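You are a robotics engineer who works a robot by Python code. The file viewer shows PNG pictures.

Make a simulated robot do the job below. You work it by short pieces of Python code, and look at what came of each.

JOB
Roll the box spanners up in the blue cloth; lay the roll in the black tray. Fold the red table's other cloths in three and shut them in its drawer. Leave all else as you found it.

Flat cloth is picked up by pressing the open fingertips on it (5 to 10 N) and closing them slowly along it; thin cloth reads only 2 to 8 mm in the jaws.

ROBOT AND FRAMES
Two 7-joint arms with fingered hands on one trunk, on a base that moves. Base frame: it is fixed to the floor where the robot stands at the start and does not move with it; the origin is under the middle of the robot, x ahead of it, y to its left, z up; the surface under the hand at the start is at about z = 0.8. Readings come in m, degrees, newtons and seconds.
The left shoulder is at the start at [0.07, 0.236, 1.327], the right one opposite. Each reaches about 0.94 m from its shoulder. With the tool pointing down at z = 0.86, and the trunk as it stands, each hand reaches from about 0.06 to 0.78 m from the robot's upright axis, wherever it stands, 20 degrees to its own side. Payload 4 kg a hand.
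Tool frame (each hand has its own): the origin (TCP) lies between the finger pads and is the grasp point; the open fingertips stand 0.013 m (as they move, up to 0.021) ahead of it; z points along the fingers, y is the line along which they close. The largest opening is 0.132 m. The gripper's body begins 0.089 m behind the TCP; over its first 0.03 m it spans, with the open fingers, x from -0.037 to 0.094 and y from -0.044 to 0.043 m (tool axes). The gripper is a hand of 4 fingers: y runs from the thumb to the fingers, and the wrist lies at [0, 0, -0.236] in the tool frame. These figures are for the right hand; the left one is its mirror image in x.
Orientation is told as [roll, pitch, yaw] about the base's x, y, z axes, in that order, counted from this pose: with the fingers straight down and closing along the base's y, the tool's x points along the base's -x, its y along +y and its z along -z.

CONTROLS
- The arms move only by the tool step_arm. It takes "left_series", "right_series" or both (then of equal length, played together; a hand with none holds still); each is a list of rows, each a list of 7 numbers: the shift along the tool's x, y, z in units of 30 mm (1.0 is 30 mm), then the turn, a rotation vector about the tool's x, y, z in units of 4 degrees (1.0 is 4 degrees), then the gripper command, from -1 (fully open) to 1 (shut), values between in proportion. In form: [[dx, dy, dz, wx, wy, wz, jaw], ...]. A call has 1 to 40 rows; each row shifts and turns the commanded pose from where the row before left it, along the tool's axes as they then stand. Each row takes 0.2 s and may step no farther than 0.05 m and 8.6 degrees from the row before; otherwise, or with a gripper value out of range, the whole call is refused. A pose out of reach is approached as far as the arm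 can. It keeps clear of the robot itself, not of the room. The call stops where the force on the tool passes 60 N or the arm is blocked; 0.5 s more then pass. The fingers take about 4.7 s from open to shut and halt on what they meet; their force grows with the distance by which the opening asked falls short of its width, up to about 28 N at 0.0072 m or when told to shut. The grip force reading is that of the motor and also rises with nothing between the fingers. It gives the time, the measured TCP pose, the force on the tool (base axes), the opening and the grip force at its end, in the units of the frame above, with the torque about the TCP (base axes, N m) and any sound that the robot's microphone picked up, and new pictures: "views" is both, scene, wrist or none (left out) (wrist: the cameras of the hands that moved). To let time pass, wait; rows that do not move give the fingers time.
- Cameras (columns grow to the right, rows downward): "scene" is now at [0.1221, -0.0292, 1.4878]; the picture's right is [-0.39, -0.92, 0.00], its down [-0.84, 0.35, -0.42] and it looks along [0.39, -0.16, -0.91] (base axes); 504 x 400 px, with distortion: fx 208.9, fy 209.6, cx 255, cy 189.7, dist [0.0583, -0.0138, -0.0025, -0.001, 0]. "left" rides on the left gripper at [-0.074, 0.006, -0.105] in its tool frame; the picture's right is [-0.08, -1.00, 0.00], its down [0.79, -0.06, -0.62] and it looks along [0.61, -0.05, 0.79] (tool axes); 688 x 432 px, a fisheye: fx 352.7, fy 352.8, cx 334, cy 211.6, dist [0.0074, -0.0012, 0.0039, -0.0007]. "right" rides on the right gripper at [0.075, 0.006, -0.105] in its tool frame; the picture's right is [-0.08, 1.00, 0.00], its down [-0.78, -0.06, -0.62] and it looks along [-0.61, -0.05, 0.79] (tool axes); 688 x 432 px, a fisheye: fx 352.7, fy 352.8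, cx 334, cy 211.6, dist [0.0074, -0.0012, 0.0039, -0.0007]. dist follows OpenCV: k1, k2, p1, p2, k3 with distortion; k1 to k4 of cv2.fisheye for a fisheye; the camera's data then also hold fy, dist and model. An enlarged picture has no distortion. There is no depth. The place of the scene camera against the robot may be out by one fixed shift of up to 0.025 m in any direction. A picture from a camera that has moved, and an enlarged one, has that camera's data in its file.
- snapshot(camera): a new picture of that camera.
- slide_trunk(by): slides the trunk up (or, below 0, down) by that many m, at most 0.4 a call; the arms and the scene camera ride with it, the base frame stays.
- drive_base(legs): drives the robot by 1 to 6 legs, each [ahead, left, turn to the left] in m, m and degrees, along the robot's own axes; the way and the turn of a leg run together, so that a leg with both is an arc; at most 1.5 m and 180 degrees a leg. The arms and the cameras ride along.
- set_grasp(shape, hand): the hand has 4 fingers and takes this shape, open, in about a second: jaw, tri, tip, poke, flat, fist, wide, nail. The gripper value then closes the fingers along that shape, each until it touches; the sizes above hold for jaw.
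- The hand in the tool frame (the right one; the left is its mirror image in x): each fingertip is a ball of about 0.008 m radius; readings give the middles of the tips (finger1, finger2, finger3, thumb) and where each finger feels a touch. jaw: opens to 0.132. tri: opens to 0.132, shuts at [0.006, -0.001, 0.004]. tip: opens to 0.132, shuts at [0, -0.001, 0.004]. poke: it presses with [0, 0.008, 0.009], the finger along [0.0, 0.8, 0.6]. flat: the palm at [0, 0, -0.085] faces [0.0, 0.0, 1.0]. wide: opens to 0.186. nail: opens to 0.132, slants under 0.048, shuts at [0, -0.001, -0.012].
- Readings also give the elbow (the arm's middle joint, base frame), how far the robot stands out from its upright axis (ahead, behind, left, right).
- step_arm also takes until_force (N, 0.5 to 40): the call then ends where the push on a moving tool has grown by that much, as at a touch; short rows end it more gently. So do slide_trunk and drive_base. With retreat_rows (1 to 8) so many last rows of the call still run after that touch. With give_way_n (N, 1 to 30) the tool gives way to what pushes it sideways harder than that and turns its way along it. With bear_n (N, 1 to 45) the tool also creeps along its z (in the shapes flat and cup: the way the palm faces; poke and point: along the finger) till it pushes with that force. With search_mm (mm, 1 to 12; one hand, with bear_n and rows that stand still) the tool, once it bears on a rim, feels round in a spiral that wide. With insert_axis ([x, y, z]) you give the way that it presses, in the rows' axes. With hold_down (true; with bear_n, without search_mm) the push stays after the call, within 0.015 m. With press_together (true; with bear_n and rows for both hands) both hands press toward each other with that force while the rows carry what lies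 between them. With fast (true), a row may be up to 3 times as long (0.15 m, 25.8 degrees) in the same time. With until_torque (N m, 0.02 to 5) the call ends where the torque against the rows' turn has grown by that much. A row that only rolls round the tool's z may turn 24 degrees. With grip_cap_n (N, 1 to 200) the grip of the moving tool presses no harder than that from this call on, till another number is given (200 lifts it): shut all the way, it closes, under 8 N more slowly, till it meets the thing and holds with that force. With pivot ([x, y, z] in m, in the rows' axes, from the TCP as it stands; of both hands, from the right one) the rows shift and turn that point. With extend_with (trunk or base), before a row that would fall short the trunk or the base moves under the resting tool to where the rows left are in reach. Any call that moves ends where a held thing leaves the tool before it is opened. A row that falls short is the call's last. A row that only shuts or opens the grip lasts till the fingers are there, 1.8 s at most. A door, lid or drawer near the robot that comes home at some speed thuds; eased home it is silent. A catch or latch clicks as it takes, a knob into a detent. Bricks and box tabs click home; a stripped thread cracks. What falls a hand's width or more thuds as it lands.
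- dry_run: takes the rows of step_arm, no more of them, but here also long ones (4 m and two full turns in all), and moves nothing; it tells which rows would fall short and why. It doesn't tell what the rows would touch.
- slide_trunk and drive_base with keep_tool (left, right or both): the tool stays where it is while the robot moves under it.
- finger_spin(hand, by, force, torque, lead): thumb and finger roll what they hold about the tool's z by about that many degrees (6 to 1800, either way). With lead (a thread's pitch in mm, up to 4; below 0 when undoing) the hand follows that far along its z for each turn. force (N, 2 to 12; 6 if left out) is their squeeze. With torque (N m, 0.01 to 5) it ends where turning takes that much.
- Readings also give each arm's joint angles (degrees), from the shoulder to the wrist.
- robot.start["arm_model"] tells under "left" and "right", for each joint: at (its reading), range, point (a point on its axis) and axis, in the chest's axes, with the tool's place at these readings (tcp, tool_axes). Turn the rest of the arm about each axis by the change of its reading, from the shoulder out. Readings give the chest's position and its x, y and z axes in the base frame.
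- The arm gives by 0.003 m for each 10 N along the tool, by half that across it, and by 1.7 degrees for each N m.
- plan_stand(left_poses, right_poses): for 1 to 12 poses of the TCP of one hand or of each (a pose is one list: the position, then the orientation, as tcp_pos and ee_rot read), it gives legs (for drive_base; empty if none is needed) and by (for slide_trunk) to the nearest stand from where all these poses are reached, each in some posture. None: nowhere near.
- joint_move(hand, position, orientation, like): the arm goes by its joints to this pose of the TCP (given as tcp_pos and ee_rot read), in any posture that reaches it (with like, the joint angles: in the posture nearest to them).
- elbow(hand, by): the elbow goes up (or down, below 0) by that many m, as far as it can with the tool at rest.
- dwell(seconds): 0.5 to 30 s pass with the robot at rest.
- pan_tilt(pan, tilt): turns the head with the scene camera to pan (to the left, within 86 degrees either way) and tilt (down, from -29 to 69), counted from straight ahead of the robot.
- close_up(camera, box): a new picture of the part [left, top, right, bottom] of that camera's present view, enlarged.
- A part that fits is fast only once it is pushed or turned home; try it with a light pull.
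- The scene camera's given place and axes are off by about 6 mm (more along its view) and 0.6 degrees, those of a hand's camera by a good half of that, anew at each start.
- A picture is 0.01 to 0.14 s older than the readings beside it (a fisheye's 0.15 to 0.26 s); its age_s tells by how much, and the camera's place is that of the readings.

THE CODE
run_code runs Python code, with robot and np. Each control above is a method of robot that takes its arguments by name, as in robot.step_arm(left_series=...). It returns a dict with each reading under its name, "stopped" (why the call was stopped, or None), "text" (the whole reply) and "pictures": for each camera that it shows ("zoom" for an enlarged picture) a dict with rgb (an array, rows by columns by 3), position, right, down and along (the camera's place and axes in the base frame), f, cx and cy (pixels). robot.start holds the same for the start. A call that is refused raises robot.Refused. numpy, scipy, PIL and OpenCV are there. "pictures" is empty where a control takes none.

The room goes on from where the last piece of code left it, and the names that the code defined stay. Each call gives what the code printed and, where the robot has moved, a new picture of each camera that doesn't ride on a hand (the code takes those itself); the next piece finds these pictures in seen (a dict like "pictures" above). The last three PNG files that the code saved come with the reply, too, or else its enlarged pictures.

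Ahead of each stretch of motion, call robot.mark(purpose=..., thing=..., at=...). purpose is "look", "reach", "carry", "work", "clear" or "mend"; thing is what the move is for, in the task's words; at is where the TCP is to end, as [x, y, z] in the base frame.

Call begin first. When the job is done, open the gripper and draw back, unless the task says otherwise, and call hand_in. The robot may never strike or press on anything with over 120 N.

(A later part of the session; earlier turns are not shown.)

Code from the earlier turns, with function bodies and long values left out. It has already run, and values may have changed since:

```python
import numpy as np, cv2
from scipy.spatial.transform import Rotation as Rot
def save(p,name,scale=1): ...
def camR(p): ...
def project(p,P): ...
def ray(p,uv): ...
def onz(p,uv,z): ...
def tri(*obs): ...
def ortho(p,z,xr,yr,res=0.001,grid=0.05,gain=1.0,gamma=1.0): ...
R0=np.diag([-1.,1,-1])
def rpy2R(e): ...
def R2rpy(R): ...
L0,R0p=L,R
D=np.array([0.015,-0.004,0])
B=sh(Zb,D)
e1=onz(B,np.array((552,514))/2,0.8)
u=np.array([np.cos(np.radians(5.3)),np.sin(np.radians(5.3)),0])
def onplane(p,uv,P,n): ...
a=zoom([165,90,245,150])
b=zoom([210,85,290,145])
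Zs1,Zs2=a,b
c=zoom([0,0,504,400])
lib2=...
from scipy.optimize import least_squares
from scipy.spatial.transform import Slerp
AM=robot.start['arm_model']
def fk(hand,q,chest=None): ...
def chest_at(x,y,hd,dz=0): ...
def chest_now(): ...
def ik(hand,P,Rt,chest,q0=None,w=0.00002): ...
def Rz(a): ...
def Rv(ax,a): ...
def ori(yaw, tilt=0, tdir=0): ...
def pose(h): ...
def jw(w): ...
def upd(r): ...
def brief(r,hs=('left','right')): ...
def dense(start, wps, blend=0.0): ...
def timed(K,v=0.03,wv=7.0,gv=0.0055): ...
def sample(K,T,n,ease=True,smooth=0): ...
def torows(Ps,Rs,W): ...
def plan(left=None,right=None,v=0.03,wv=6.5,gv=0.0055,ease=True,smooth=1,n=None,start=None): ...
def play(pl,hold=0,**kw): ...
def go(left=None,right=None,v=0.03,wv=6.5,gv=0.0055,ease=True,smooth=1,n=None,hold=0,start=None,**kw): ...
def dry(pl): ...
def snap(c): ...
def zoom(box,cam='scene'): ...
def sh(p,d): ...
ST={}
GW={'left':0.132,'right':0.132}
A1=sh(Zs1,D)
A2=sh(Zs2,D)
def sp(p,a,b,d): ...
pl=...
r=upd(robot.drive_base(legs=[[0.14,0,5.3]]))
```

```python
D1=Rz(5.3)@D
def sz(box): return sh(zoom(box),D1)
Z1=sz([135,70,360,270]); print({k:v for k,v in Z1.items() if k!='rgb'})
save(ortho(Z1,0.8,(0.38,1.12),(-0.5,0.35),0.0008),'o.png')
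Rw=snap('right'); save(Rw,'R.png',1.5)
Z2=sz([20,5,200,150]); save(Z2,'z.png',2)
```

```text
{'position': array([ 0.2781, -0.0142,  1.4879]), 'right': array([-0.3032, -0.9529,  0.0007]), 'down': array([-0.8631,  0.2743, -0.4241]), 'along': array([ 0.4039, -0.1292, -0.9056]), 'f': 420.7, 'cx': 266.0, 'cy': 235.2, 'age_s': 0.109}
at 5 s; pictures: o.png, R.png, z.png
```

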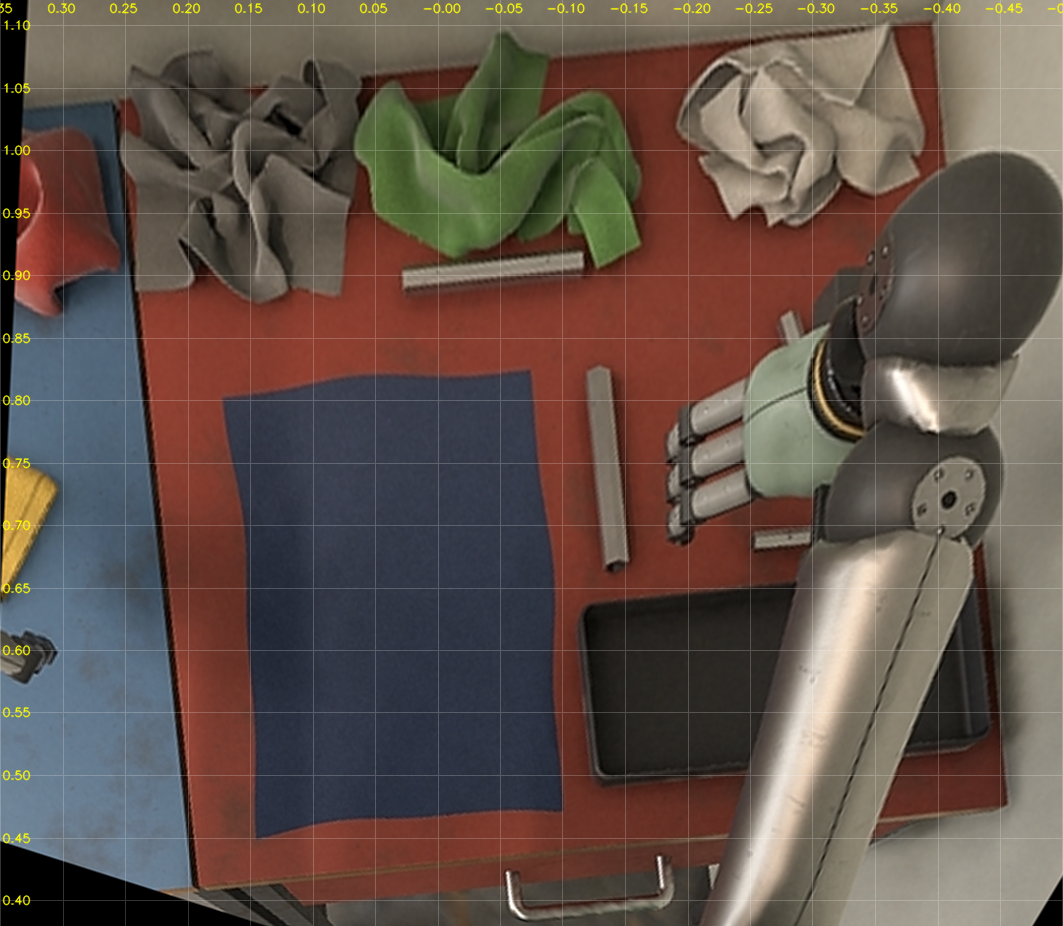

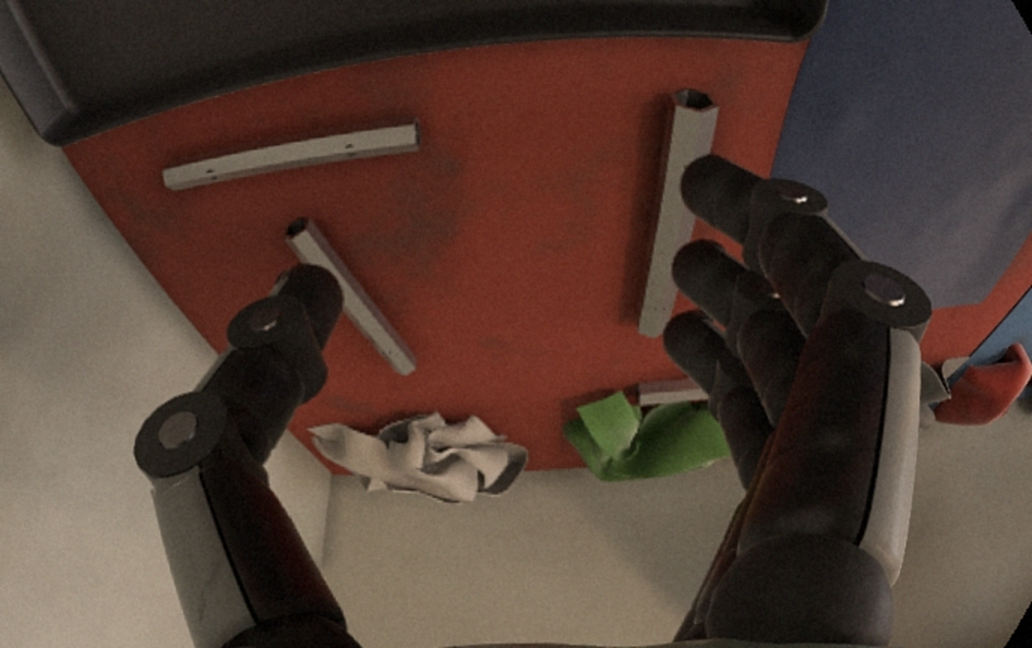

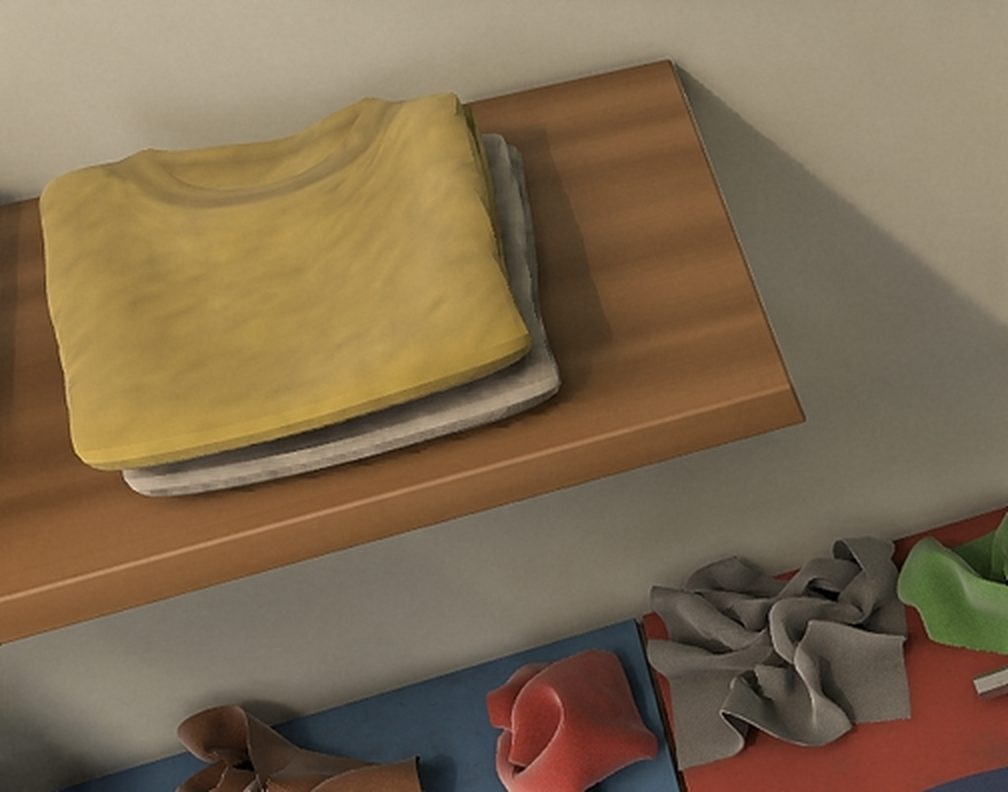

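```python
print('shelf front top',tri((B,np.array((632,238))/2),(Z2,np.array((789,381))/2)))
print('shelf front bottom',tri((B,np.array((649,274))/2),(Z2,np.array((805,420))/2)))
print('shelf back',onplane(Z2,np.array((671,60))/2,e1+u*0.01,u))
k=1.5
print('S2',tri((A1,np.array((811,674))/2),(Rw,np.array((692,100))/k)),onz(Rw,np.array((692,100))/k,0.8085),onz(Rw,np.array((652,328))/k,0.8085))
print('S3',tri((A2,np.array((661,420))/2),(Rw,np.array((298,228))/k)),onz(Rw,np.array((298,228))/k,0.807),onz(Rw,np.array((406,366))/k,0.807))
print('S4',tri((A2,np.array((541,590))/2),(Rw,np.array((418,137))/k)),onz(Rw,np.array((418,137))/k,0.807),onz(Rw,np.array((167,180))/k,0.807))
for z in (0.82,0.83): print('tray rim',z,onz(Rw,np.array((52,143))/k,z),onz(Rw,np.array((800,40))/k,z),onz(Rw,np.array((420,46))/k,z))
print('green corners',tri((A1,np.array((616,117))/2),(Rw,np.array((576,408))/k)),tri((A1,np.array((540,180))/2),(Rw,np.array((621,391))/k)))
Z3=sz([185,90,255,145]); save(Z3,'z.png',2)
save(ortho(Z3,0.808,(0.85,1.0),(-0.18,0.08),0.0003,grid=0.02),'o.png')
Z4=sz([245,155,325,220]); save(Z4,'t.png',2)
```

```text
shelf front top (array([0.8021, 0.0527, 1.1229]), [0.0009725309110001518, 0.0009725309110001532])
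shelf front bottom (array([0.7976, 0.0527, 1.106 ]), [0.000625888774723459, 0.000625888774723415])
shelf back [1.0613 0.0788 1.1298]
S2 (array([ 0.667 , -0.1447,  0.7986]), [0.0007546999008058345, 0.0007546999008059701]) [ 0.6625 -0.1487  0.8085] [ 0.8206 -0.1302  0.8085]
S3 (array([ 0.6463, -0.2774,  0.9026]), [0.00019240188291507916, 0.00019240188291514486]) [ 0.7355 -0.3266  0.807 ] [ 0.8651 -0.2878  0.807 ]
S4 (array([ 0.7206, -0.2692,  0.7532]), [0.0002618658051653575, 0.00026186580516532787]) [ 0.6853 -0.2604  0.807 ] [ 0.6978 -0.3886  0.807 ]
tray rim 0.82 [ 0.6568 -0.435   0.82  ] [ 0.6238 -0.1165  0.82  ] [ 0.6378 -0.2545  0.82  ]
tray rim 0.83 [ 0.6513 -0.4232  0.83  ] [ 0.6202 -0.1231  0.83  ] [ 0.6334 -0.2532  0.83  ]
green corners (array([ 0.9125, -0.1643,  0.8125]), [0.0036934805442050637, 0.003693480544204892]) (array([ 0.9026, -0.1311,  0.8045]), [0.003183667752353598, 0.0031836677523537807])
at 5 s; pictures: z.png, o.png, t.png
```

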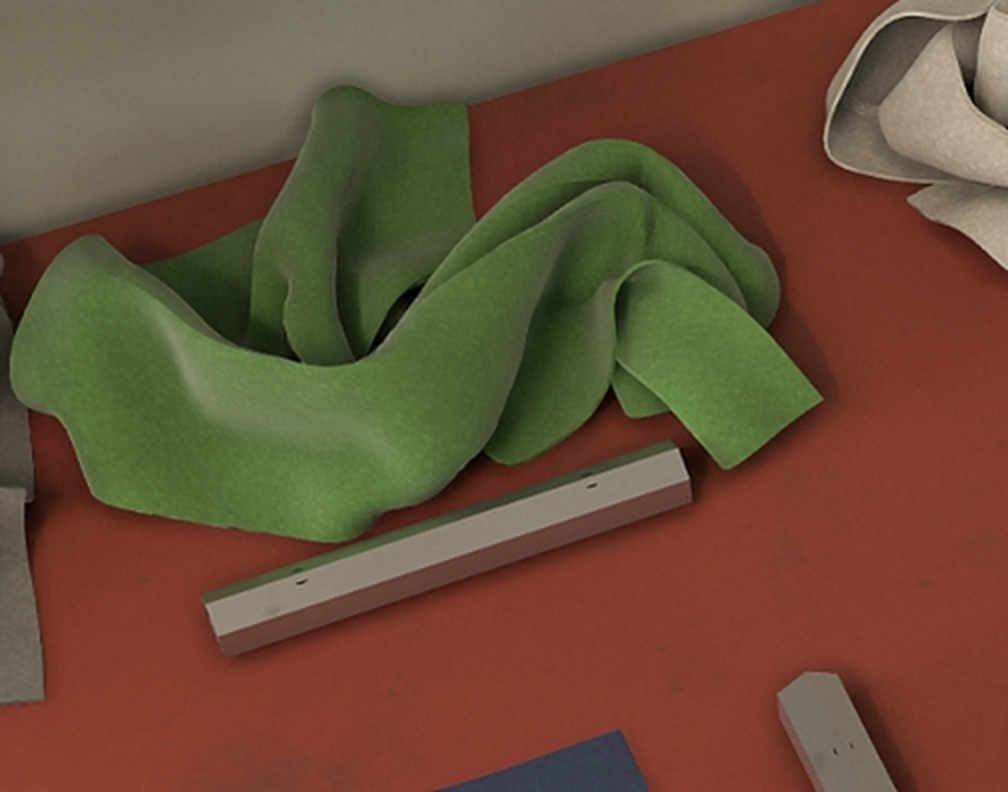

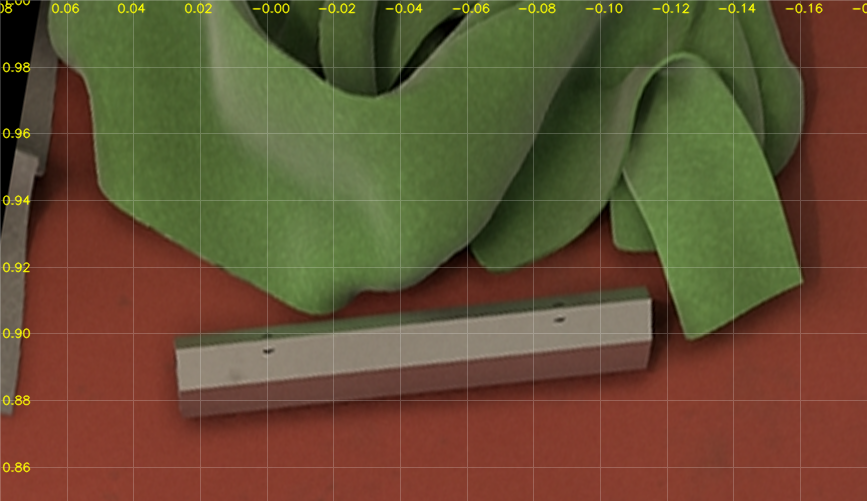

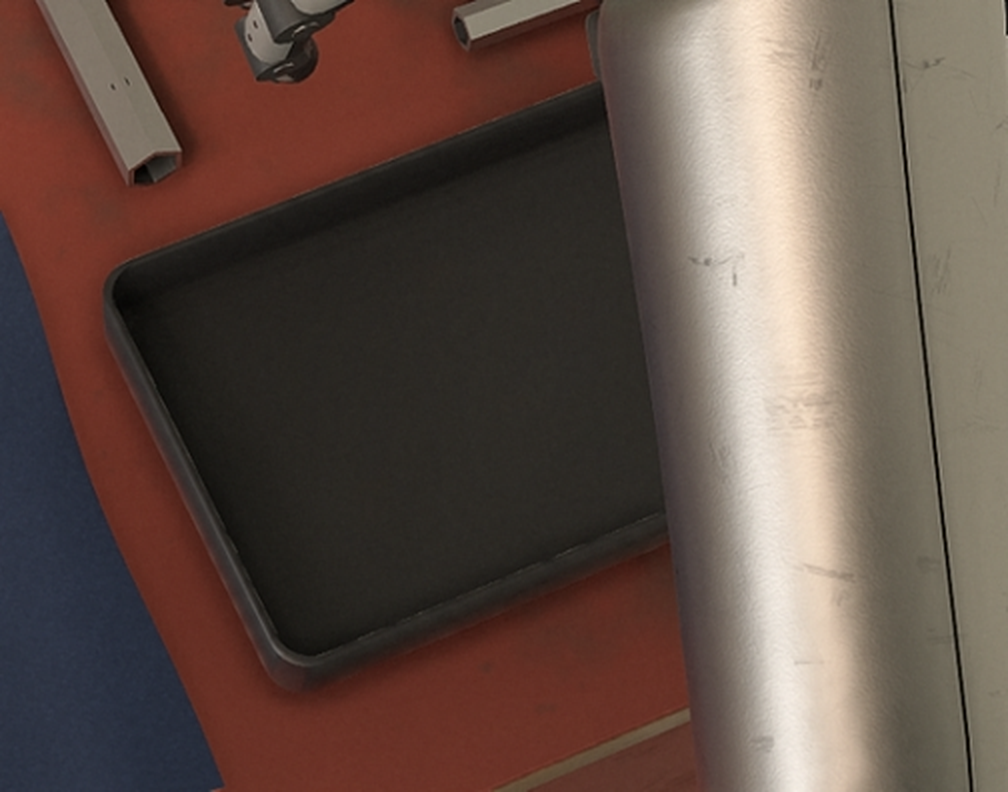

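```python
robot.mark(purpose='reach',thing='box spanner',at=[0.739,-0.137,0.813])
r=go(right=[((0.73,-0.145,0.875),ori(5.8,3,5),0.052),((0.739,-0.137,0.848),ori(5.8),0.042)]); brief(r,['right']); print(r['right_fingertips'])
Rw=snap('right'); save(Rw,'R.png',1.5)
save(ortho(Rw,0.8085,(0.62,0.92),(-0.3,0.0),0.0004,grid=0.02),'o.png')
Zw=sz([235,60,335,150]); save(Zw,'z.png',2)
```

```text
t 7.9 stopped: None
right p [0.7388, -0.1369, 0.8487] rot [0.0, 0.1, 5.6] F [-0.1, 0.0, 0.2] w 0.0403 gf 0.1 elb [0.3879, -0.1879, 1.018] q [22.2, -3.2, -0.3, 83.8, -10.1, -106.2, -79.2]
  | right joints allow a turn about the tool's z of: [310.0, -140.0]
[[0.0226, 0.0269, 0.0051], [-0.0001, 0.0266, 0.0047], [-0.0225, 0.0274, 0.0055], [0.0001, -0.0303, 0.0031]]
at 8 s; pictures: scene, R.png, o.png, z.png
```

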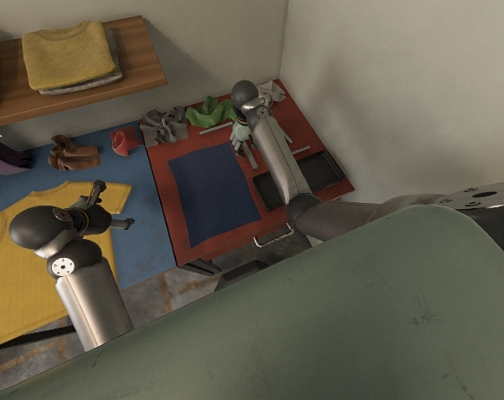

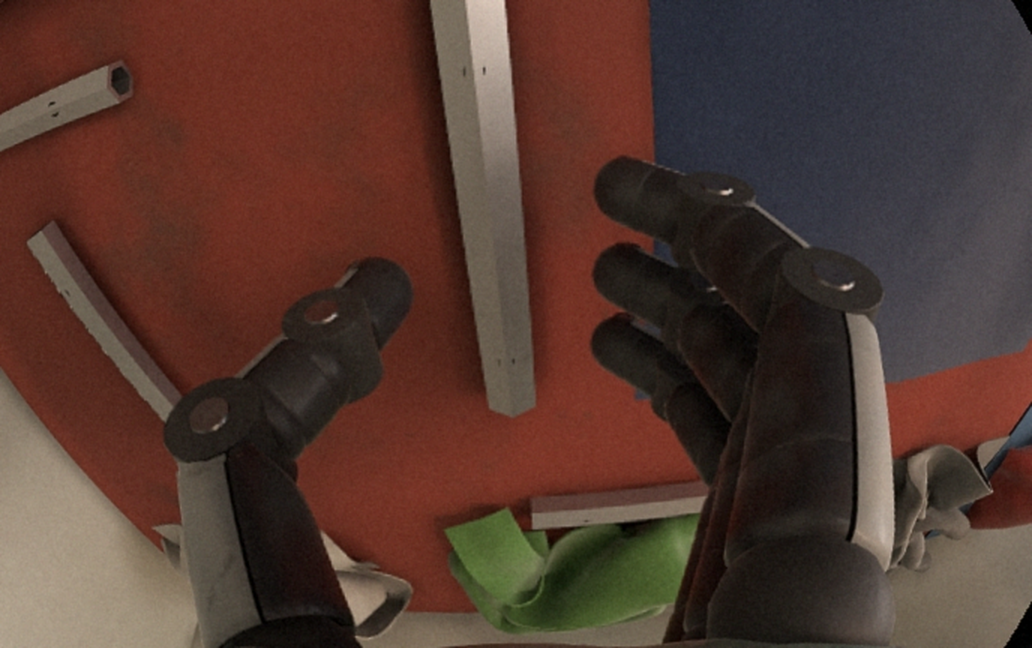

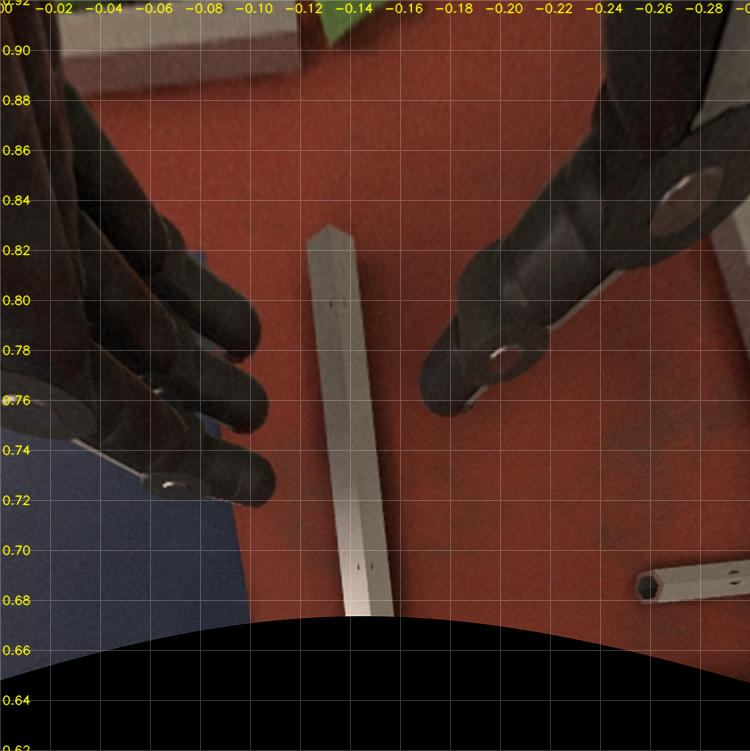

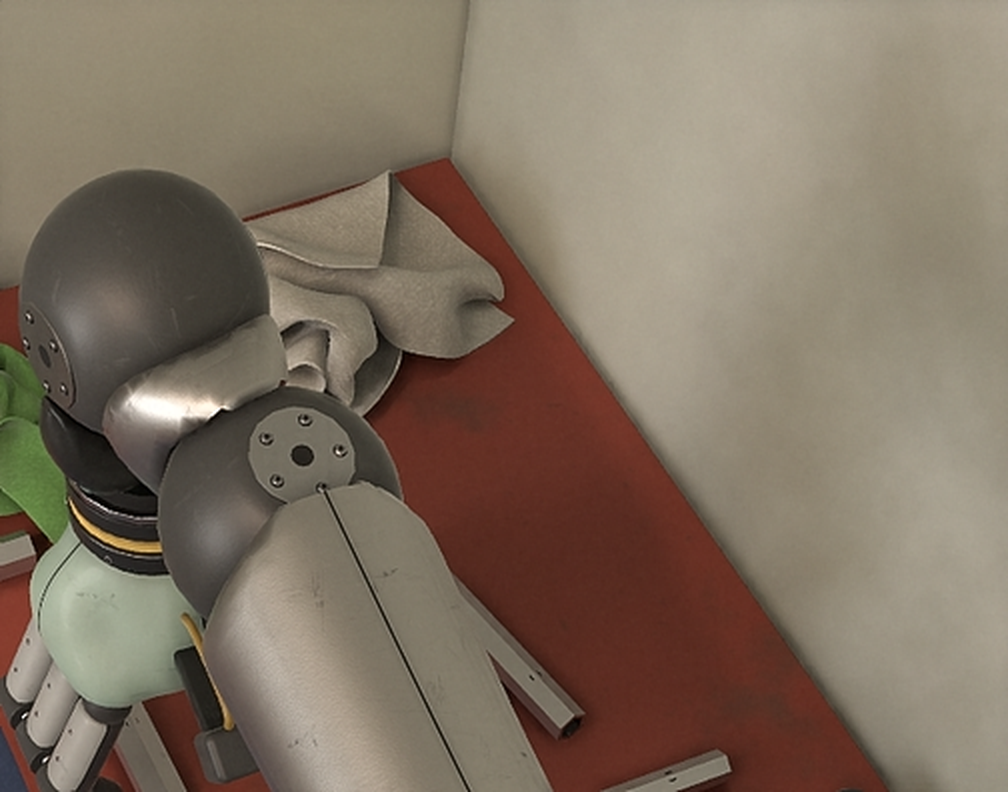

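```python
P,Rr=pose('right'); W=P-0.236*Rr[:,2]; print('wrist px',project(Zw,W)*2,'radius',np.linalg.norm(W-Zw['position'])*125/2/Zw['f'])
r=go(right=[((0.741,-0.139,0.822),ori(5.7),0.034)],n=3); 
r=go(right=[((0.741,-0.139,0.806),ori(5.7),0.030)],v=0.003,ease=False,until_force=2.5); brief(r,['right'])
```

```text
wrist px [157.6679 273.5322] radius 0.041104255567136504
t 10.4 stopped: stopped in row 5 (right hand): the force on the tool changed by as much as was asked; the commanded pose now lies on the row's line, as far along as the tool got
right p [0.7409, -0.1388, 0.8136] rot [0.1, 0.2, 6.1] F [0.0, 0.2, 0.3] w 0.0306 gf 0.2 elb [0.3862, -0.193, 1.0161] q [21.7, -2.4, -0.5, 78.8, -10.6, -100.8, -79.1]
  | right joints allow a turn about the tool's z of: [320.0, -150.0]
  | stopped in row 5 (right hand): the force on the tool changed by as much as was asked; the commanded pose now lies on the row's line, as far along as the tool got
at 10 s; pictures: scene
```

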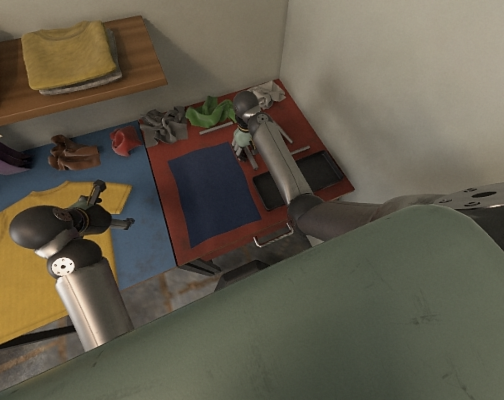

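```python
r=go(right=[((0.741,-0.139,0.8145),ori(5.7),0.006)],n=4,ease=False,hold=2,grip_cap_n=14); brief(r,['right'])
def cl(x): return 0.035+(x-0.70)*np.tan(np.radians(4.8))
YB=4.8-90
robot.mark(purpose='carry',thing='box spanner',at=[0.710,cl(0.71),0.818])
pl=plan(right=[((0.739,-0.134,0.842),ori(2),None),((0.712,0.0,0.848),ori(-72),None),((0.710,cl(0.71),0.832),ori(YB),None)])
r=play(pl); brief(r,['right'])
Rw=snap('right'); save(Rw,'R.png',1.5)
```

```text
t 12.0 stopped: None
right p [0.7413, -0.1392, 0.8145] rot [-0.2, -0.3, 5.6] F [0.0, -0.2, -0.3] w 0.0173 gf 14.2 elb [0.385, -0.1941, 1.0159] q [21.5, -2.2, -0.9, 79.3, -10.4, -100.6, -78.6]
  | left_mean force: [-1.55, -0.64, -0.16]
  | right_mean force: [-0.06, -0.05, 0.01]
  | right_touch: [[0.0231, 0.0087, 0.006], [-0.0002, 0.0089, 0.0055], [-0.0225, 0.0091, 0.0062], [-0.0001, -0.0111, 0.0059]]
  | right joints allow a turn about the tool's z of: [320.0, -150.0]
t 16.0 stopped: None
right p [0.71, 0.0357, 0.8325] rot [0.1, 0.0, -85.2] F [-0.1, 0.1, -1.3] w 0.0169 gf 14.5 elb [0.4031, -0.1371, 1.036] q [27.1, -9.0, -29.7, 72.3, 31.0, -101.6, 0.2]
  | right_touch: [[0.0224, 0.0086, 0.0055], [0.0003, 0.0093, 0.006], [-0.023, 0.0095, 0.0058], [0.0005, -0.0108, 0.0057]]
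  | right joints allow a turn about the tool's z of: [210.0, -90.0]
at 16 s; pictures: scene, R.png
```

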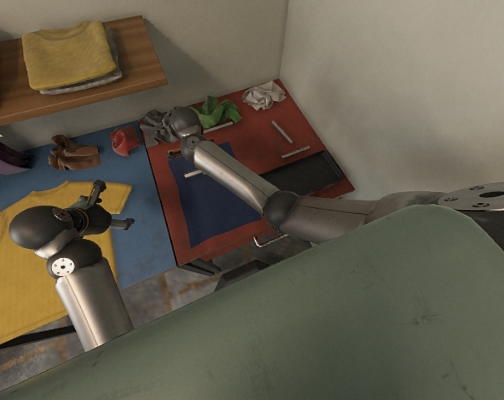

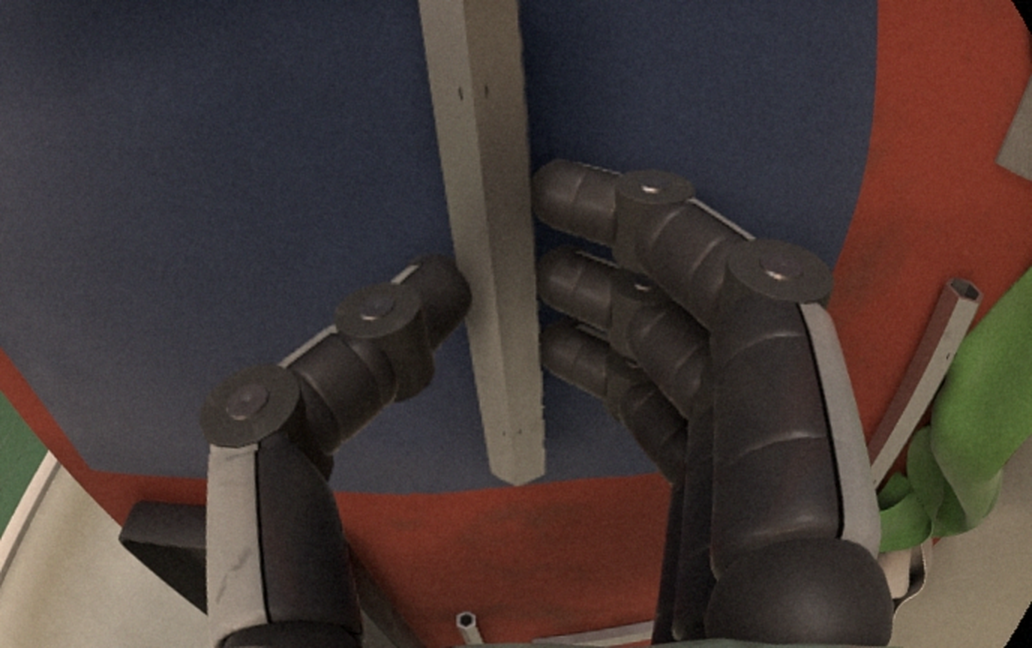

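```python
def totool(h,p,uv,x):
    P,Rr=pose(h); o,d=ray(p,uv); o=Rr.T@(o-P); d=Rr.T@d; return o+d*(x-o[0])/d[0]
for n,uv,x in [('f1 dip',(652,187),0.032),('f1 pip',(780,266),0.033),('f1 mcp',(800,620),0.023),('th dip',(376,308),0.009),('th pip',(248,402),0.010),('f1 tip',(562,190),0.023),('th tip',(440,285),0)]:
    print(n,totool('right',Rw,np.array(uv)/1.5,x))
r=go(right=[((0.710,cl(0.71),0.810),ori(YB),None)],v=0.004,ease=False,until_force=2.0); brief(r,['right'])
P,_=pose('right'); zrel=P[2]+0.0005
robot.mark(purpose='clear',thing='box spanner',at=[0.710,cl(0.71),0.85])
GW['right']=0.017
r=go(right=[((P[0],P[1],zrel),None,0.028)],n=3,ease=False,hold=1); brief(r,['right'])
robot.mark(purpose='reach',thing='box spanner',at=[0.797,-0.302,0.813])
r=go(right=[((P[0],P[1],0.845),None,0.030),((0.72,-0.03,0.858),ori(-65),0.034),((0.795,-0.295,0.858),ori(15),0.036),((0.797,-0.303,0.846),ori(16.7),0.036)]); brief(r,['right'])
Rw=snap('right'); save(ortho(Rw,0.8075,(0.66,0.92),(-0.42,-0.18),0.0004,grid=0.02),'o.png')
Z1=sz([150,125,275,255]); save(ortho(Z1,0.81,(0.42,0.86),(-0.15,0.22),0.0006),'z.png')
```

```text
f1 dip [ 0.032   0.0316 -0.0135]
f1 pip [ 0.033   0.0444 -0.0442]
f1 mcp [ 0.023   0.0316 -0.0914]
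th dip [ 0.009  -0.0264 -0.0158]
th pip [ 0.01   -0.0466 -0.0438]
f1 tip [0.023  0.0158 0.0064]
th tip [ 0.     -0.0155  0.0046]
t 17.7 stopped: stopped in row 6 (right hand): the force on the tool changed by as much as was asked; the commanded pose now lies on the row's line, as far along as the tool got
right p [0.7104, 0.0363, 0.8165] rot [0.0, 0.0, -85.0] F [-0.2, 0.2, 0.2] w 0.0169 gf 14.1 elb [0.3989, -0.1321, 1.036] q [26.5, -9.9, -28.4, 69.9, 30.4, -98.8, -0.3]
  | right_touch: [[0.0227, 0.0086, 0.006], [-0.0001, 0.0091, 0.0058], [-0.0228, 0.0094, 0.0063], [-0.0004, -0.0106, 0.0066]]
  | right joints allow a turn about the tool's z of: [70.0, -120.0]
  | stopped in row 6 (right hand): the force on the tool changed by as much as was asked; the commanded pose now lies on the row's line, as far along as the tool got
t 19.9 stopped: None
right p [0.7102, 0.0361, 0.8166] rot [0.0, 0.0, -85.1] F [-0.1, 0.2, 0.1] w 0.0284 gf 0.0 elb [0.399, -0.1329, 1.035] q [26.5, -9.8, -28.4, 70.0, 30.4, -98.8, -0.3]
  | right joints allow a turn about the tool's z of: [70.0, -120.0]
t 24.6 stopped: None
right p [0.7968, -0.3039, 0.8455] rot [0.0, 0.0, 16.7] F [0.0, 0.0, 0.2] w 0.0349 gf 0.1 elb [0.4441, -0.2521, 1.0531] q [32.5, 6.5, 17.7, 66.9, -23.8, -100.4, -96.5]
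  | right joints allow a turn about the tool's z of: [360.0, -130.0]
at 25 s; pictures: scene, o.png, z.png
```

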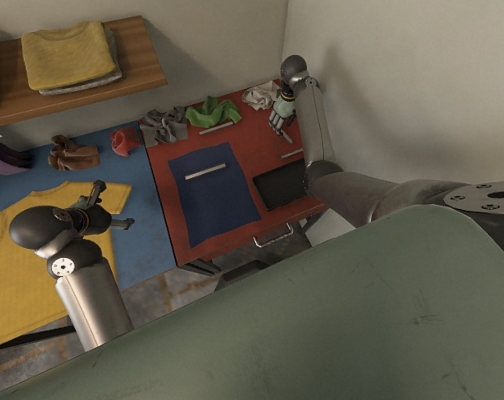

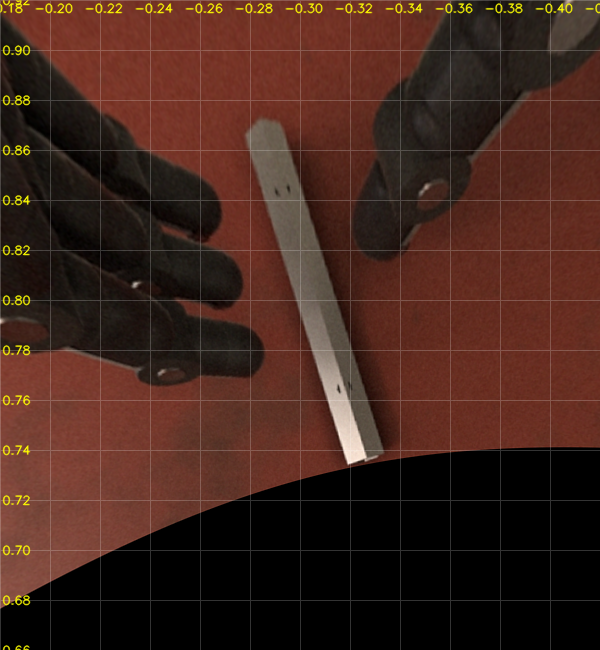

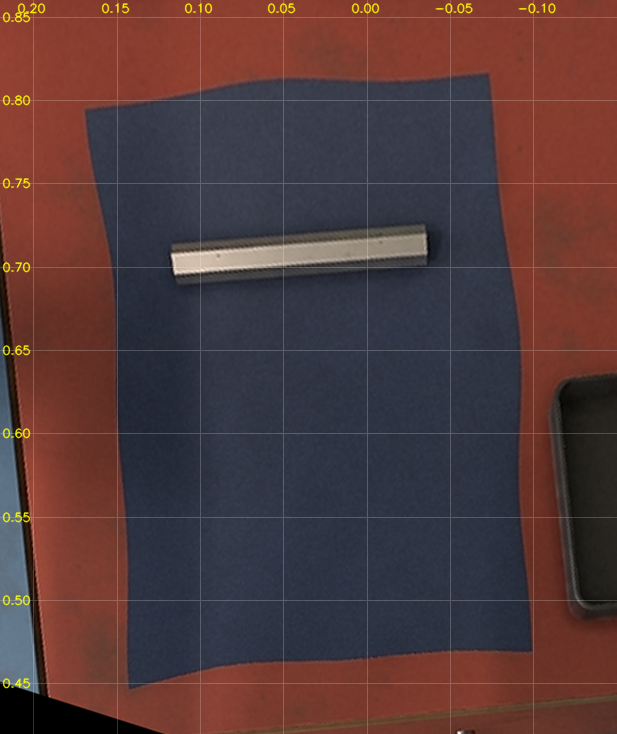

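```python
def pick_span(x,y,yaw,w,z=0.8140):
    r=go(right=[((x,y,z+0.008),ori(yaw),w),((x,y,z),ori(yaw),w-0.003)],n=5,ease=True)
    r=go(right=[((x,y,z),ori(yaw),0.004)],n=3,ease=False,hold=1,start={'right':(np.array((x,y,z)),pose('right')[1],w-0.003)}); brief(r,['right'])
    return r
r=pick_span(0.801,-0.3043,17.2,0.031)
assert 0.010<r['right_gripper_width']<0.02
robot.mark(purpose='carry',thing='box spanner',at=[0.665,cl(0.665),0.817])
r=go(right=[((0.797,-0.297,0.845),ori(13),None),((0.73,-0.13,0.862),ori(-40),None),((0.668,0.015,0.848),ori(-82),None),((0.665,cl(0.665),0.826),ori(YB),None)]); brief(r,['right'])
Rw=snap('right'); save(Rw,'R.png',1.5)
```

```text
t 27.8 stopped: None
right p [0.8011, -0.3043, 0.814] rot [0.0, 0.0, 17.2] F [0.1, -0.6, 0.8] w 0.0144 gf 5.0 elb [0.4462, -0.26, 1.056] q [33.0, 8.1, 15.5, 60.6, -23.4, -94.6, -96.1]
  | right_touch: [[0.0227, 0.0082, 0.0077], [0.0003, 0.0077, 0.0085], [-0.0233, 0.0085, 0.0081], [0.0012, -0.0067, 0.0075]]
  | right joints allow a turn about the tool's z of: [360.0, -140.0]
t 28.7 stopped: stopped in row 3 (right hand): the held thing left the tool; the commanded pose is now the measured one
right p [0.79, -0.281, 0.8443] rot [0.0, 0.0, 8.8] F [0.0, 0.1, 0.1] w 0.0065 gf 7.3 elb [0.4349, -0.2409, 1.046] q [30.8, 4.7, 15.4, 69.9, -20.3, -101.3, -89.4]
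  | right joints allow a turn about the tool's z of: [350.0, -140.0]
  | stopped in row 3 (right hand): the held thing left the tool; the commanded pose is now the measured one
at 29 s; pictures: scene, R.png
```

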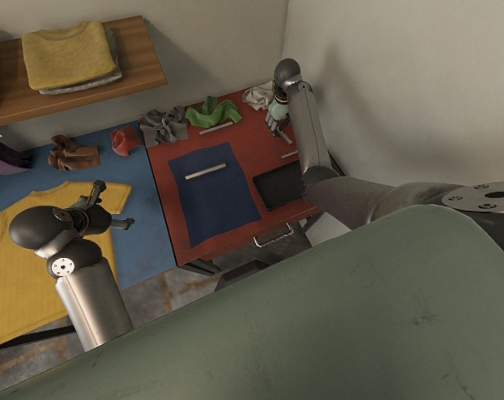

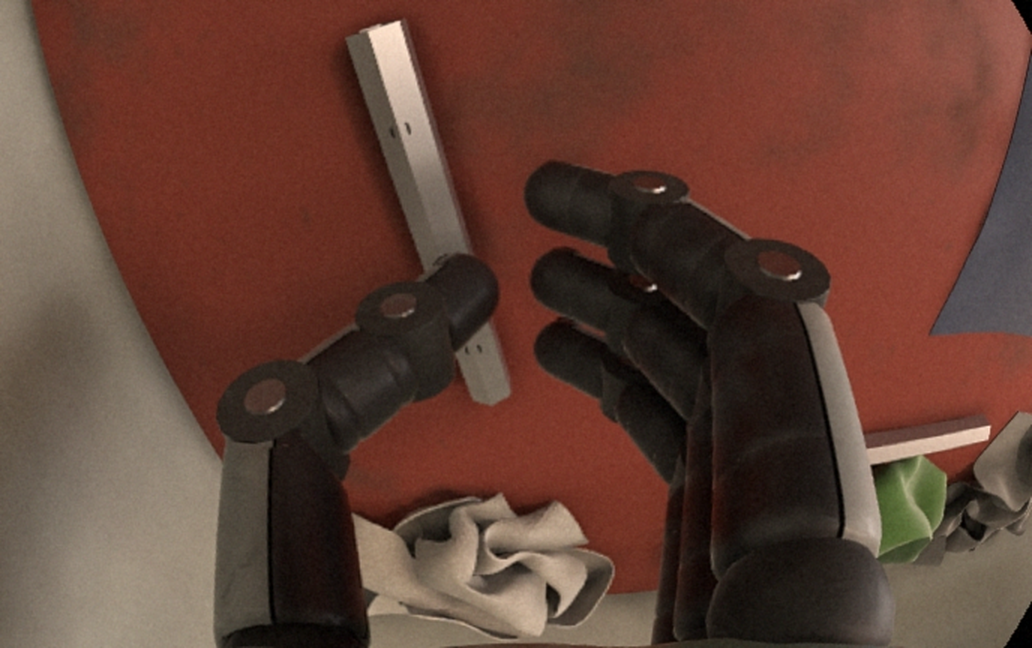

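```python
print(ST['right_fingertips'])
for uv in [(400,130),(473,350)]: print(onz(Rw,np.array(uv)/1.5,0.814))
a=onz(Rw,np.array((400,130))/1.5,0.814); b=onz(Rw,np.array((473,350))/1.5,0.814); c=(a+b)/2; yaw=np.degrees(np.arctan2(*(b-a)[[1,0]])); print(c,yaw)
save(ortho(Rw,0.8075,(0.66,0.92),(-0.42,-0.18),0.0004,grid=0.02),'o.png')
```

```text
[[0.0229, 0.0118, 0.0051], [0.0001, 0.0123, 0.0054], [-0.0226, 0.011, 0.0055], [0.0001, -0.0114, 0.003]]
[ 0.7604 -0.3108  0.814 ]
[ 0.8363 -0.288   0.814 ]
[ 0.7984 -0.2994  0.814 ] 16.748006661789837
at 29 s; pictures: o.png
```

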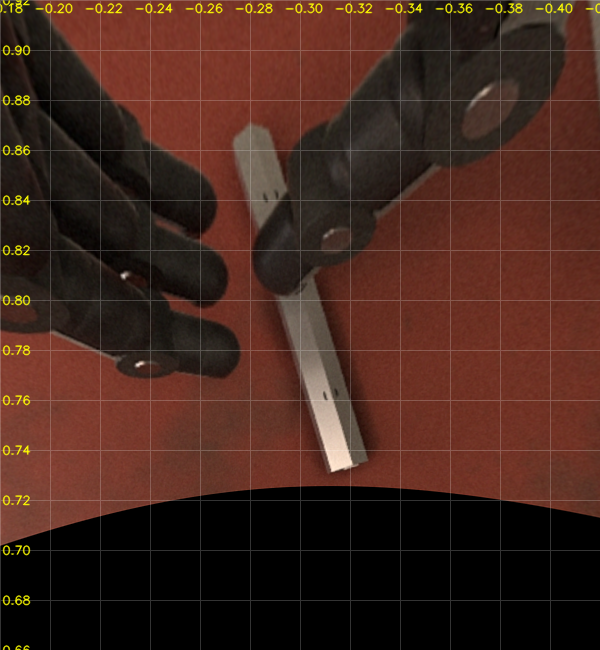

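```python
def oj(yaw,t=4.0): return ori(yaw,t,yaw+90)
robot.mark(purpose='mend',thing='box spanner',at=[0.7985,-0.2995,0.8125])
GW['right']=0.007
x,y,yaw=0.7985,-0.2995,16.8
r=go(right=[((x,y,0.836),oj(yaw),0.028),((x,y,0.8145),oj(yaw),0.030)],smooth=1)
r=upd(robot.step_arm(right_series=[[0,0,0,0,0,0,jw(0.030)],[0,0,0,0,0,0,1]],bear_n=4,grip_cap_n=14)); GW['right']=0; brief(r,['right']); print(r['right_fingertips'])
```

```text
t 32.7 stopped: None
right p [0.7986, -0.2996, 0.8141] rot [4.1, 0.1, 16.8] F [0.0, -0.2, 3.0] w 0.0108 gf 4.6 elb [0.452, -0.2541, 1.0599] q [34.3, 6.8, 20.2, 58.8, -24.4, -95.9, -97.7]
  | left_mean force: [-1.66, -0.48, -0.35]
  | right_mean force: [-0.04, -0.13, 2.89]
  | right_touch: [[0.0231, 0.0056, 0.0081], [0.0002, 0.0055, 0.0077], [-0.023, 0.0061, 0.0082], [0.0005, -0.0113, 0.0085]]
  | right joints allow a turn about the tool's z of: [360.0, -140.0]
[[0.0236, 0.0118, 0.0055], [-0.001, 0.0117, 0.0059], [-0.0226, 0.0117, 0.0039], [0.0008, -0.0174, 0.0041]]
at 33 s; pictures: scene
```

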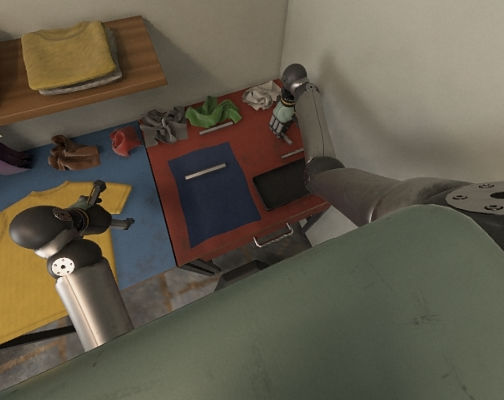

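```python
z=zoom([220,80,460,260],'right'); save(z,'z.png',1.5); print(r['text'])
```

```text
time_s: 32.7
left_tcp_pos: [0.582, 0.3168, 0.9112]
left_ee_rot: [18.3, -17.4, -42.6]
left_force: [-1.7, -0.4, -0.2]
left_mean force: [-1.66, -0.48, -0.35]
left_ft_torque: [0.07, -0.28, 0.0]
left_gripper_width: 0.0842
left_finger_force: 0.0
left_shape: jaw
left_fingertips: [[-0.0222, 0.05, 0.0051], [-0.0002, 0.0504, 0.0052], [0.0225, 0.0499, 0.0041], [0.0001, -0.0524, 0.0036]]
left_joint angles: [-9.9, -0.7, 2.9, 129.2, 14.4, -94.3, 27.9]
left_elbow: [0.16, 0.2419, 0.98]
right_tcp_pos: [0.7986, -0.2996, 0.8141]
right_ee_rot: [4.1, 0.1, 16.8]
right_force: [0.0, -0.2, 3.0]
right_mean force: [-0.04, -0.13, 2.89]
right_ft_torque: [-0.07, 0.01, 0.02]
right_gripper_width: 0.0108
right_finger_force: 4.6
right_shape: jaw
right_fingertips: [[0.0236, 0.0118, 0.0055], [-0.001, 0.0117, 0.0059], [-0.0226, 0.0117, 0.0039], [0.0008, -0.0174, 0.0041]]
right_touch: [[0.0231, 0.0056, 0.0081], [0.0002, 0.0055, 0.0077], [-0.023, 0.0061, 0.0082], [0.0005, -0.0113, 0.0085]]
right_joint angles: [34.3, 6.8, 20.2, 58.8, -24.4, -95.9, -97.7]
right_elbow: [0.452, -0.2541, 1.0599]
right joints allow a turn about the tool's z of: [360.0, -140.0]
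trunk travel left (down, up): [-0.806, 0.134]
robot x, y, heading: [0.1408, 0.0066, 5.3]
stands out: [0.67, 0.29, 0.34, 0.44]
chest position: [0.1428, 0.0061, 1.3269]
chest axes: [[0.996, 0.0896, -0.0026], [-0.0895, 0.996, 0.0003], [0.0026, 0.0, 1.0]]
head pan, tilt: [-22.8, 64.8]
at 33 s; pictures: z.png
```

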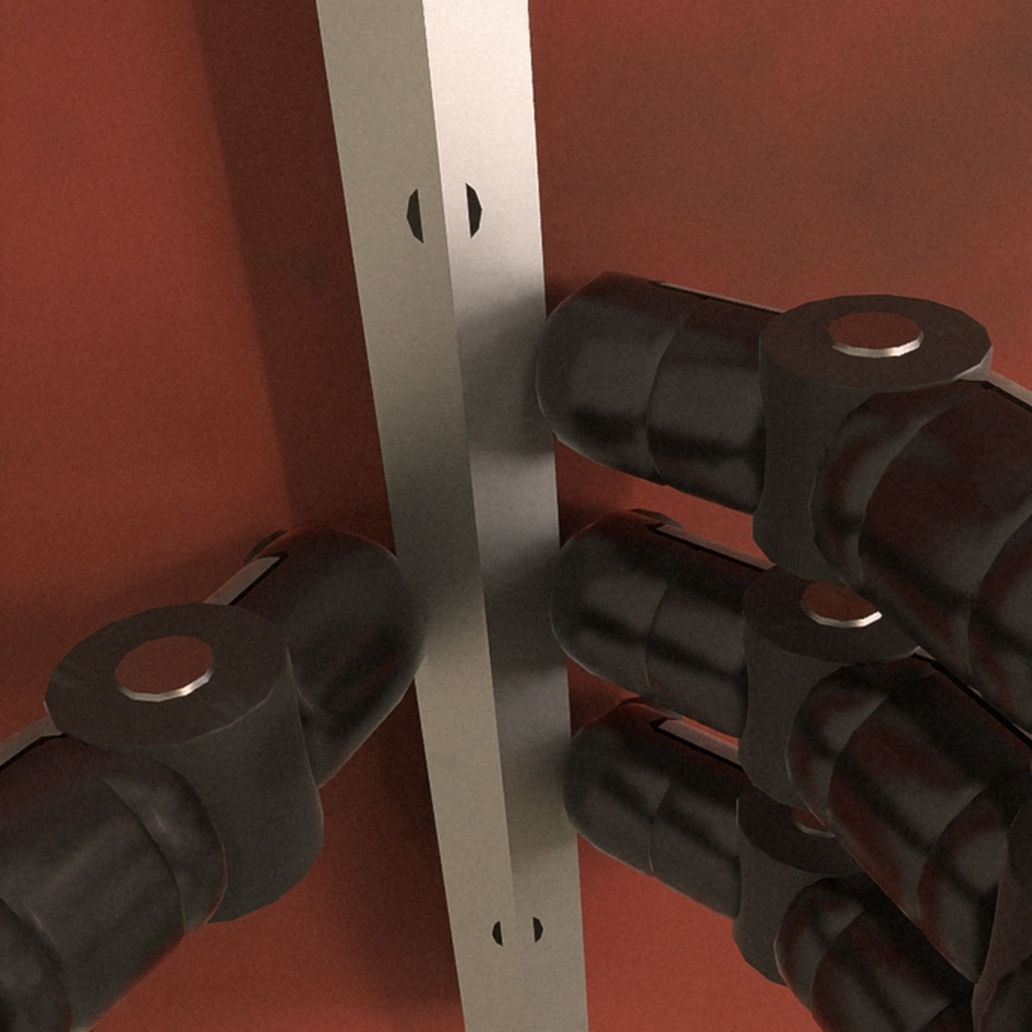

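```python
GW['right']=0.012
r=go(right=[(None,None,0.024)],n=2,ease=False)
P,Rr=pose('right')
r=go(right=[(P-[0,0,0.009],None,None)],v=0.003,ease=False,until_force=6); brief(r,['right']); print(r['right_fingertips'])
r=upd(robot.step_arm(right_series=[[0,0,0,0,0,0,jw(0.024)]]*2+[[0,0,0,0,0,0,1]],bear_n=5,grip_cap_n=14)); GW['right']=0; brief(r,['right']); print(r['right_fingertips'])
```

```text
t 35.6 stopped: stopped in row 4 (right hand): the force on the tool changed by as much as was asked; the commanded pose now lies on the row's line, as far along as the tool got
right p [0.7989, -0.2998, 0.8141] rot [3.6, 0.1, 16.7] F [-0.1, 1.0, 2.7] w 0.0259 gf 0.1 elb [0.4512, -0.2551, 1.0591] q [34.1, 6.9, 19.6, 59.1, -24.3, -95.7, -97.3]
  | right_touch: [-, -, -, [0.0013, -0.0272, 0.015]]
  | right joints allow a turn about the tool's z of: [360.0, -140.0]
  | stopped in row 4 (right hand): the force on the tool changed by as much as was asked; the commanded pose now lies on the row's line, as far along as the tool got
[[0.0229, 0.0205, 0.0055], [-0.0001, 0.0203, 0.0062], [-0.0234, 0.0205, 0.0047], [0.0006, -0.0238, 0.0043]]
t 37.4 stopped: None
right p [0.799, -0.3005, 0.8144] rot [3.6, 0.0, 16.7] F [0.7, -0.2, 4.2] w 0.0101 gf 5.6 elb [0.4512, -0.2551, 1.0591] q [34.1, 7.0, 19.7, 59.1, -24.4, -95.7, -97.3]
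  | left_mean force: [-1.52, -0.37, -0.07]
  | right_mean force: [0.11, -0.58, 4.89]
  | right_touch: [[0.0227, 0.0062, 0.0084], [-0.0001, 0.0062, 0.0081], [-0.0229, 0.006, 0.0075], [0.0009, -0.013, 0.0101]]
  | right joints allow a turn about the tool's z of: [360.0, -140.0]
[[0.0229, 0.0115, 0.0051], [-0.0006, 0.0112, 0.0048], [-0.0233, 0.0111, 0.0051], [0.0, -0.0171, 0.0039]]
at 37 s; pictures: scene
```

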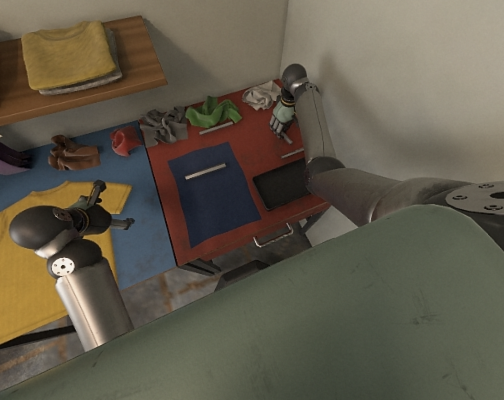

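```python
GW['right']=0.012
r=go(right=[(None,None,0.024)],n=2,ease=False)
r=go(right=[((0.7985,-0.2995,0.838),ori(16.8),0.028)],n=3)
r=upd(robot.set_grasp(shape='nail',hand='right')); GW['right']=0.132; print(r['right_fingertips'],r['right_gripper_width'])
r=upd(robot.step_arm(right_series=[[0,0,0,0,0,0,jw(0.026)]]*3)); GW['right']=0.026; brief(r,['right']); print(r['right_fingertips'])
Rw=snap('right'); save(Rw,'R.png',1.5)
save(ortho(Rw,0.8075,(0.66,0.92),(-0.42,-0.18),0.0004,grid=0.02),'o.png')
```

```text
[[0.0226, 0.0997, -0.01], [-0.0006, 0.072, 0.0053], [-0.0228, 0.1005, -0.0102], [0.0002, -0.0725, 0.0054]] 0.1318
t 44.0 stopped: None
right p [0.7992, -0.2996, 0.8364] rot [0.7, -0.2, 16.7] F [0.0, -0.1, 0.3] w 0.0266 gf 0.1 elb [0.446, -0.2521, 1.055] q [33.0, 6.5, 17.8, 64.7, -24.7, -98.8, -95.5]
  | left_mean force: [-1.39, -0.45, 0.0]
  | right_mean force: [0.09, 0.02, 0.18]
  | right joints allow a turn about the tool's z of: [360.0, -140.0]
[[0.0228, 0.1026, -0.0127], [-0.0005, 0.0209, -0.0121], [-0.0234, 0.1021, -0.0126], [0.0001, -0.0222, -0.0127]]
at 44 s; pictures: scene, R.png, o.png
```

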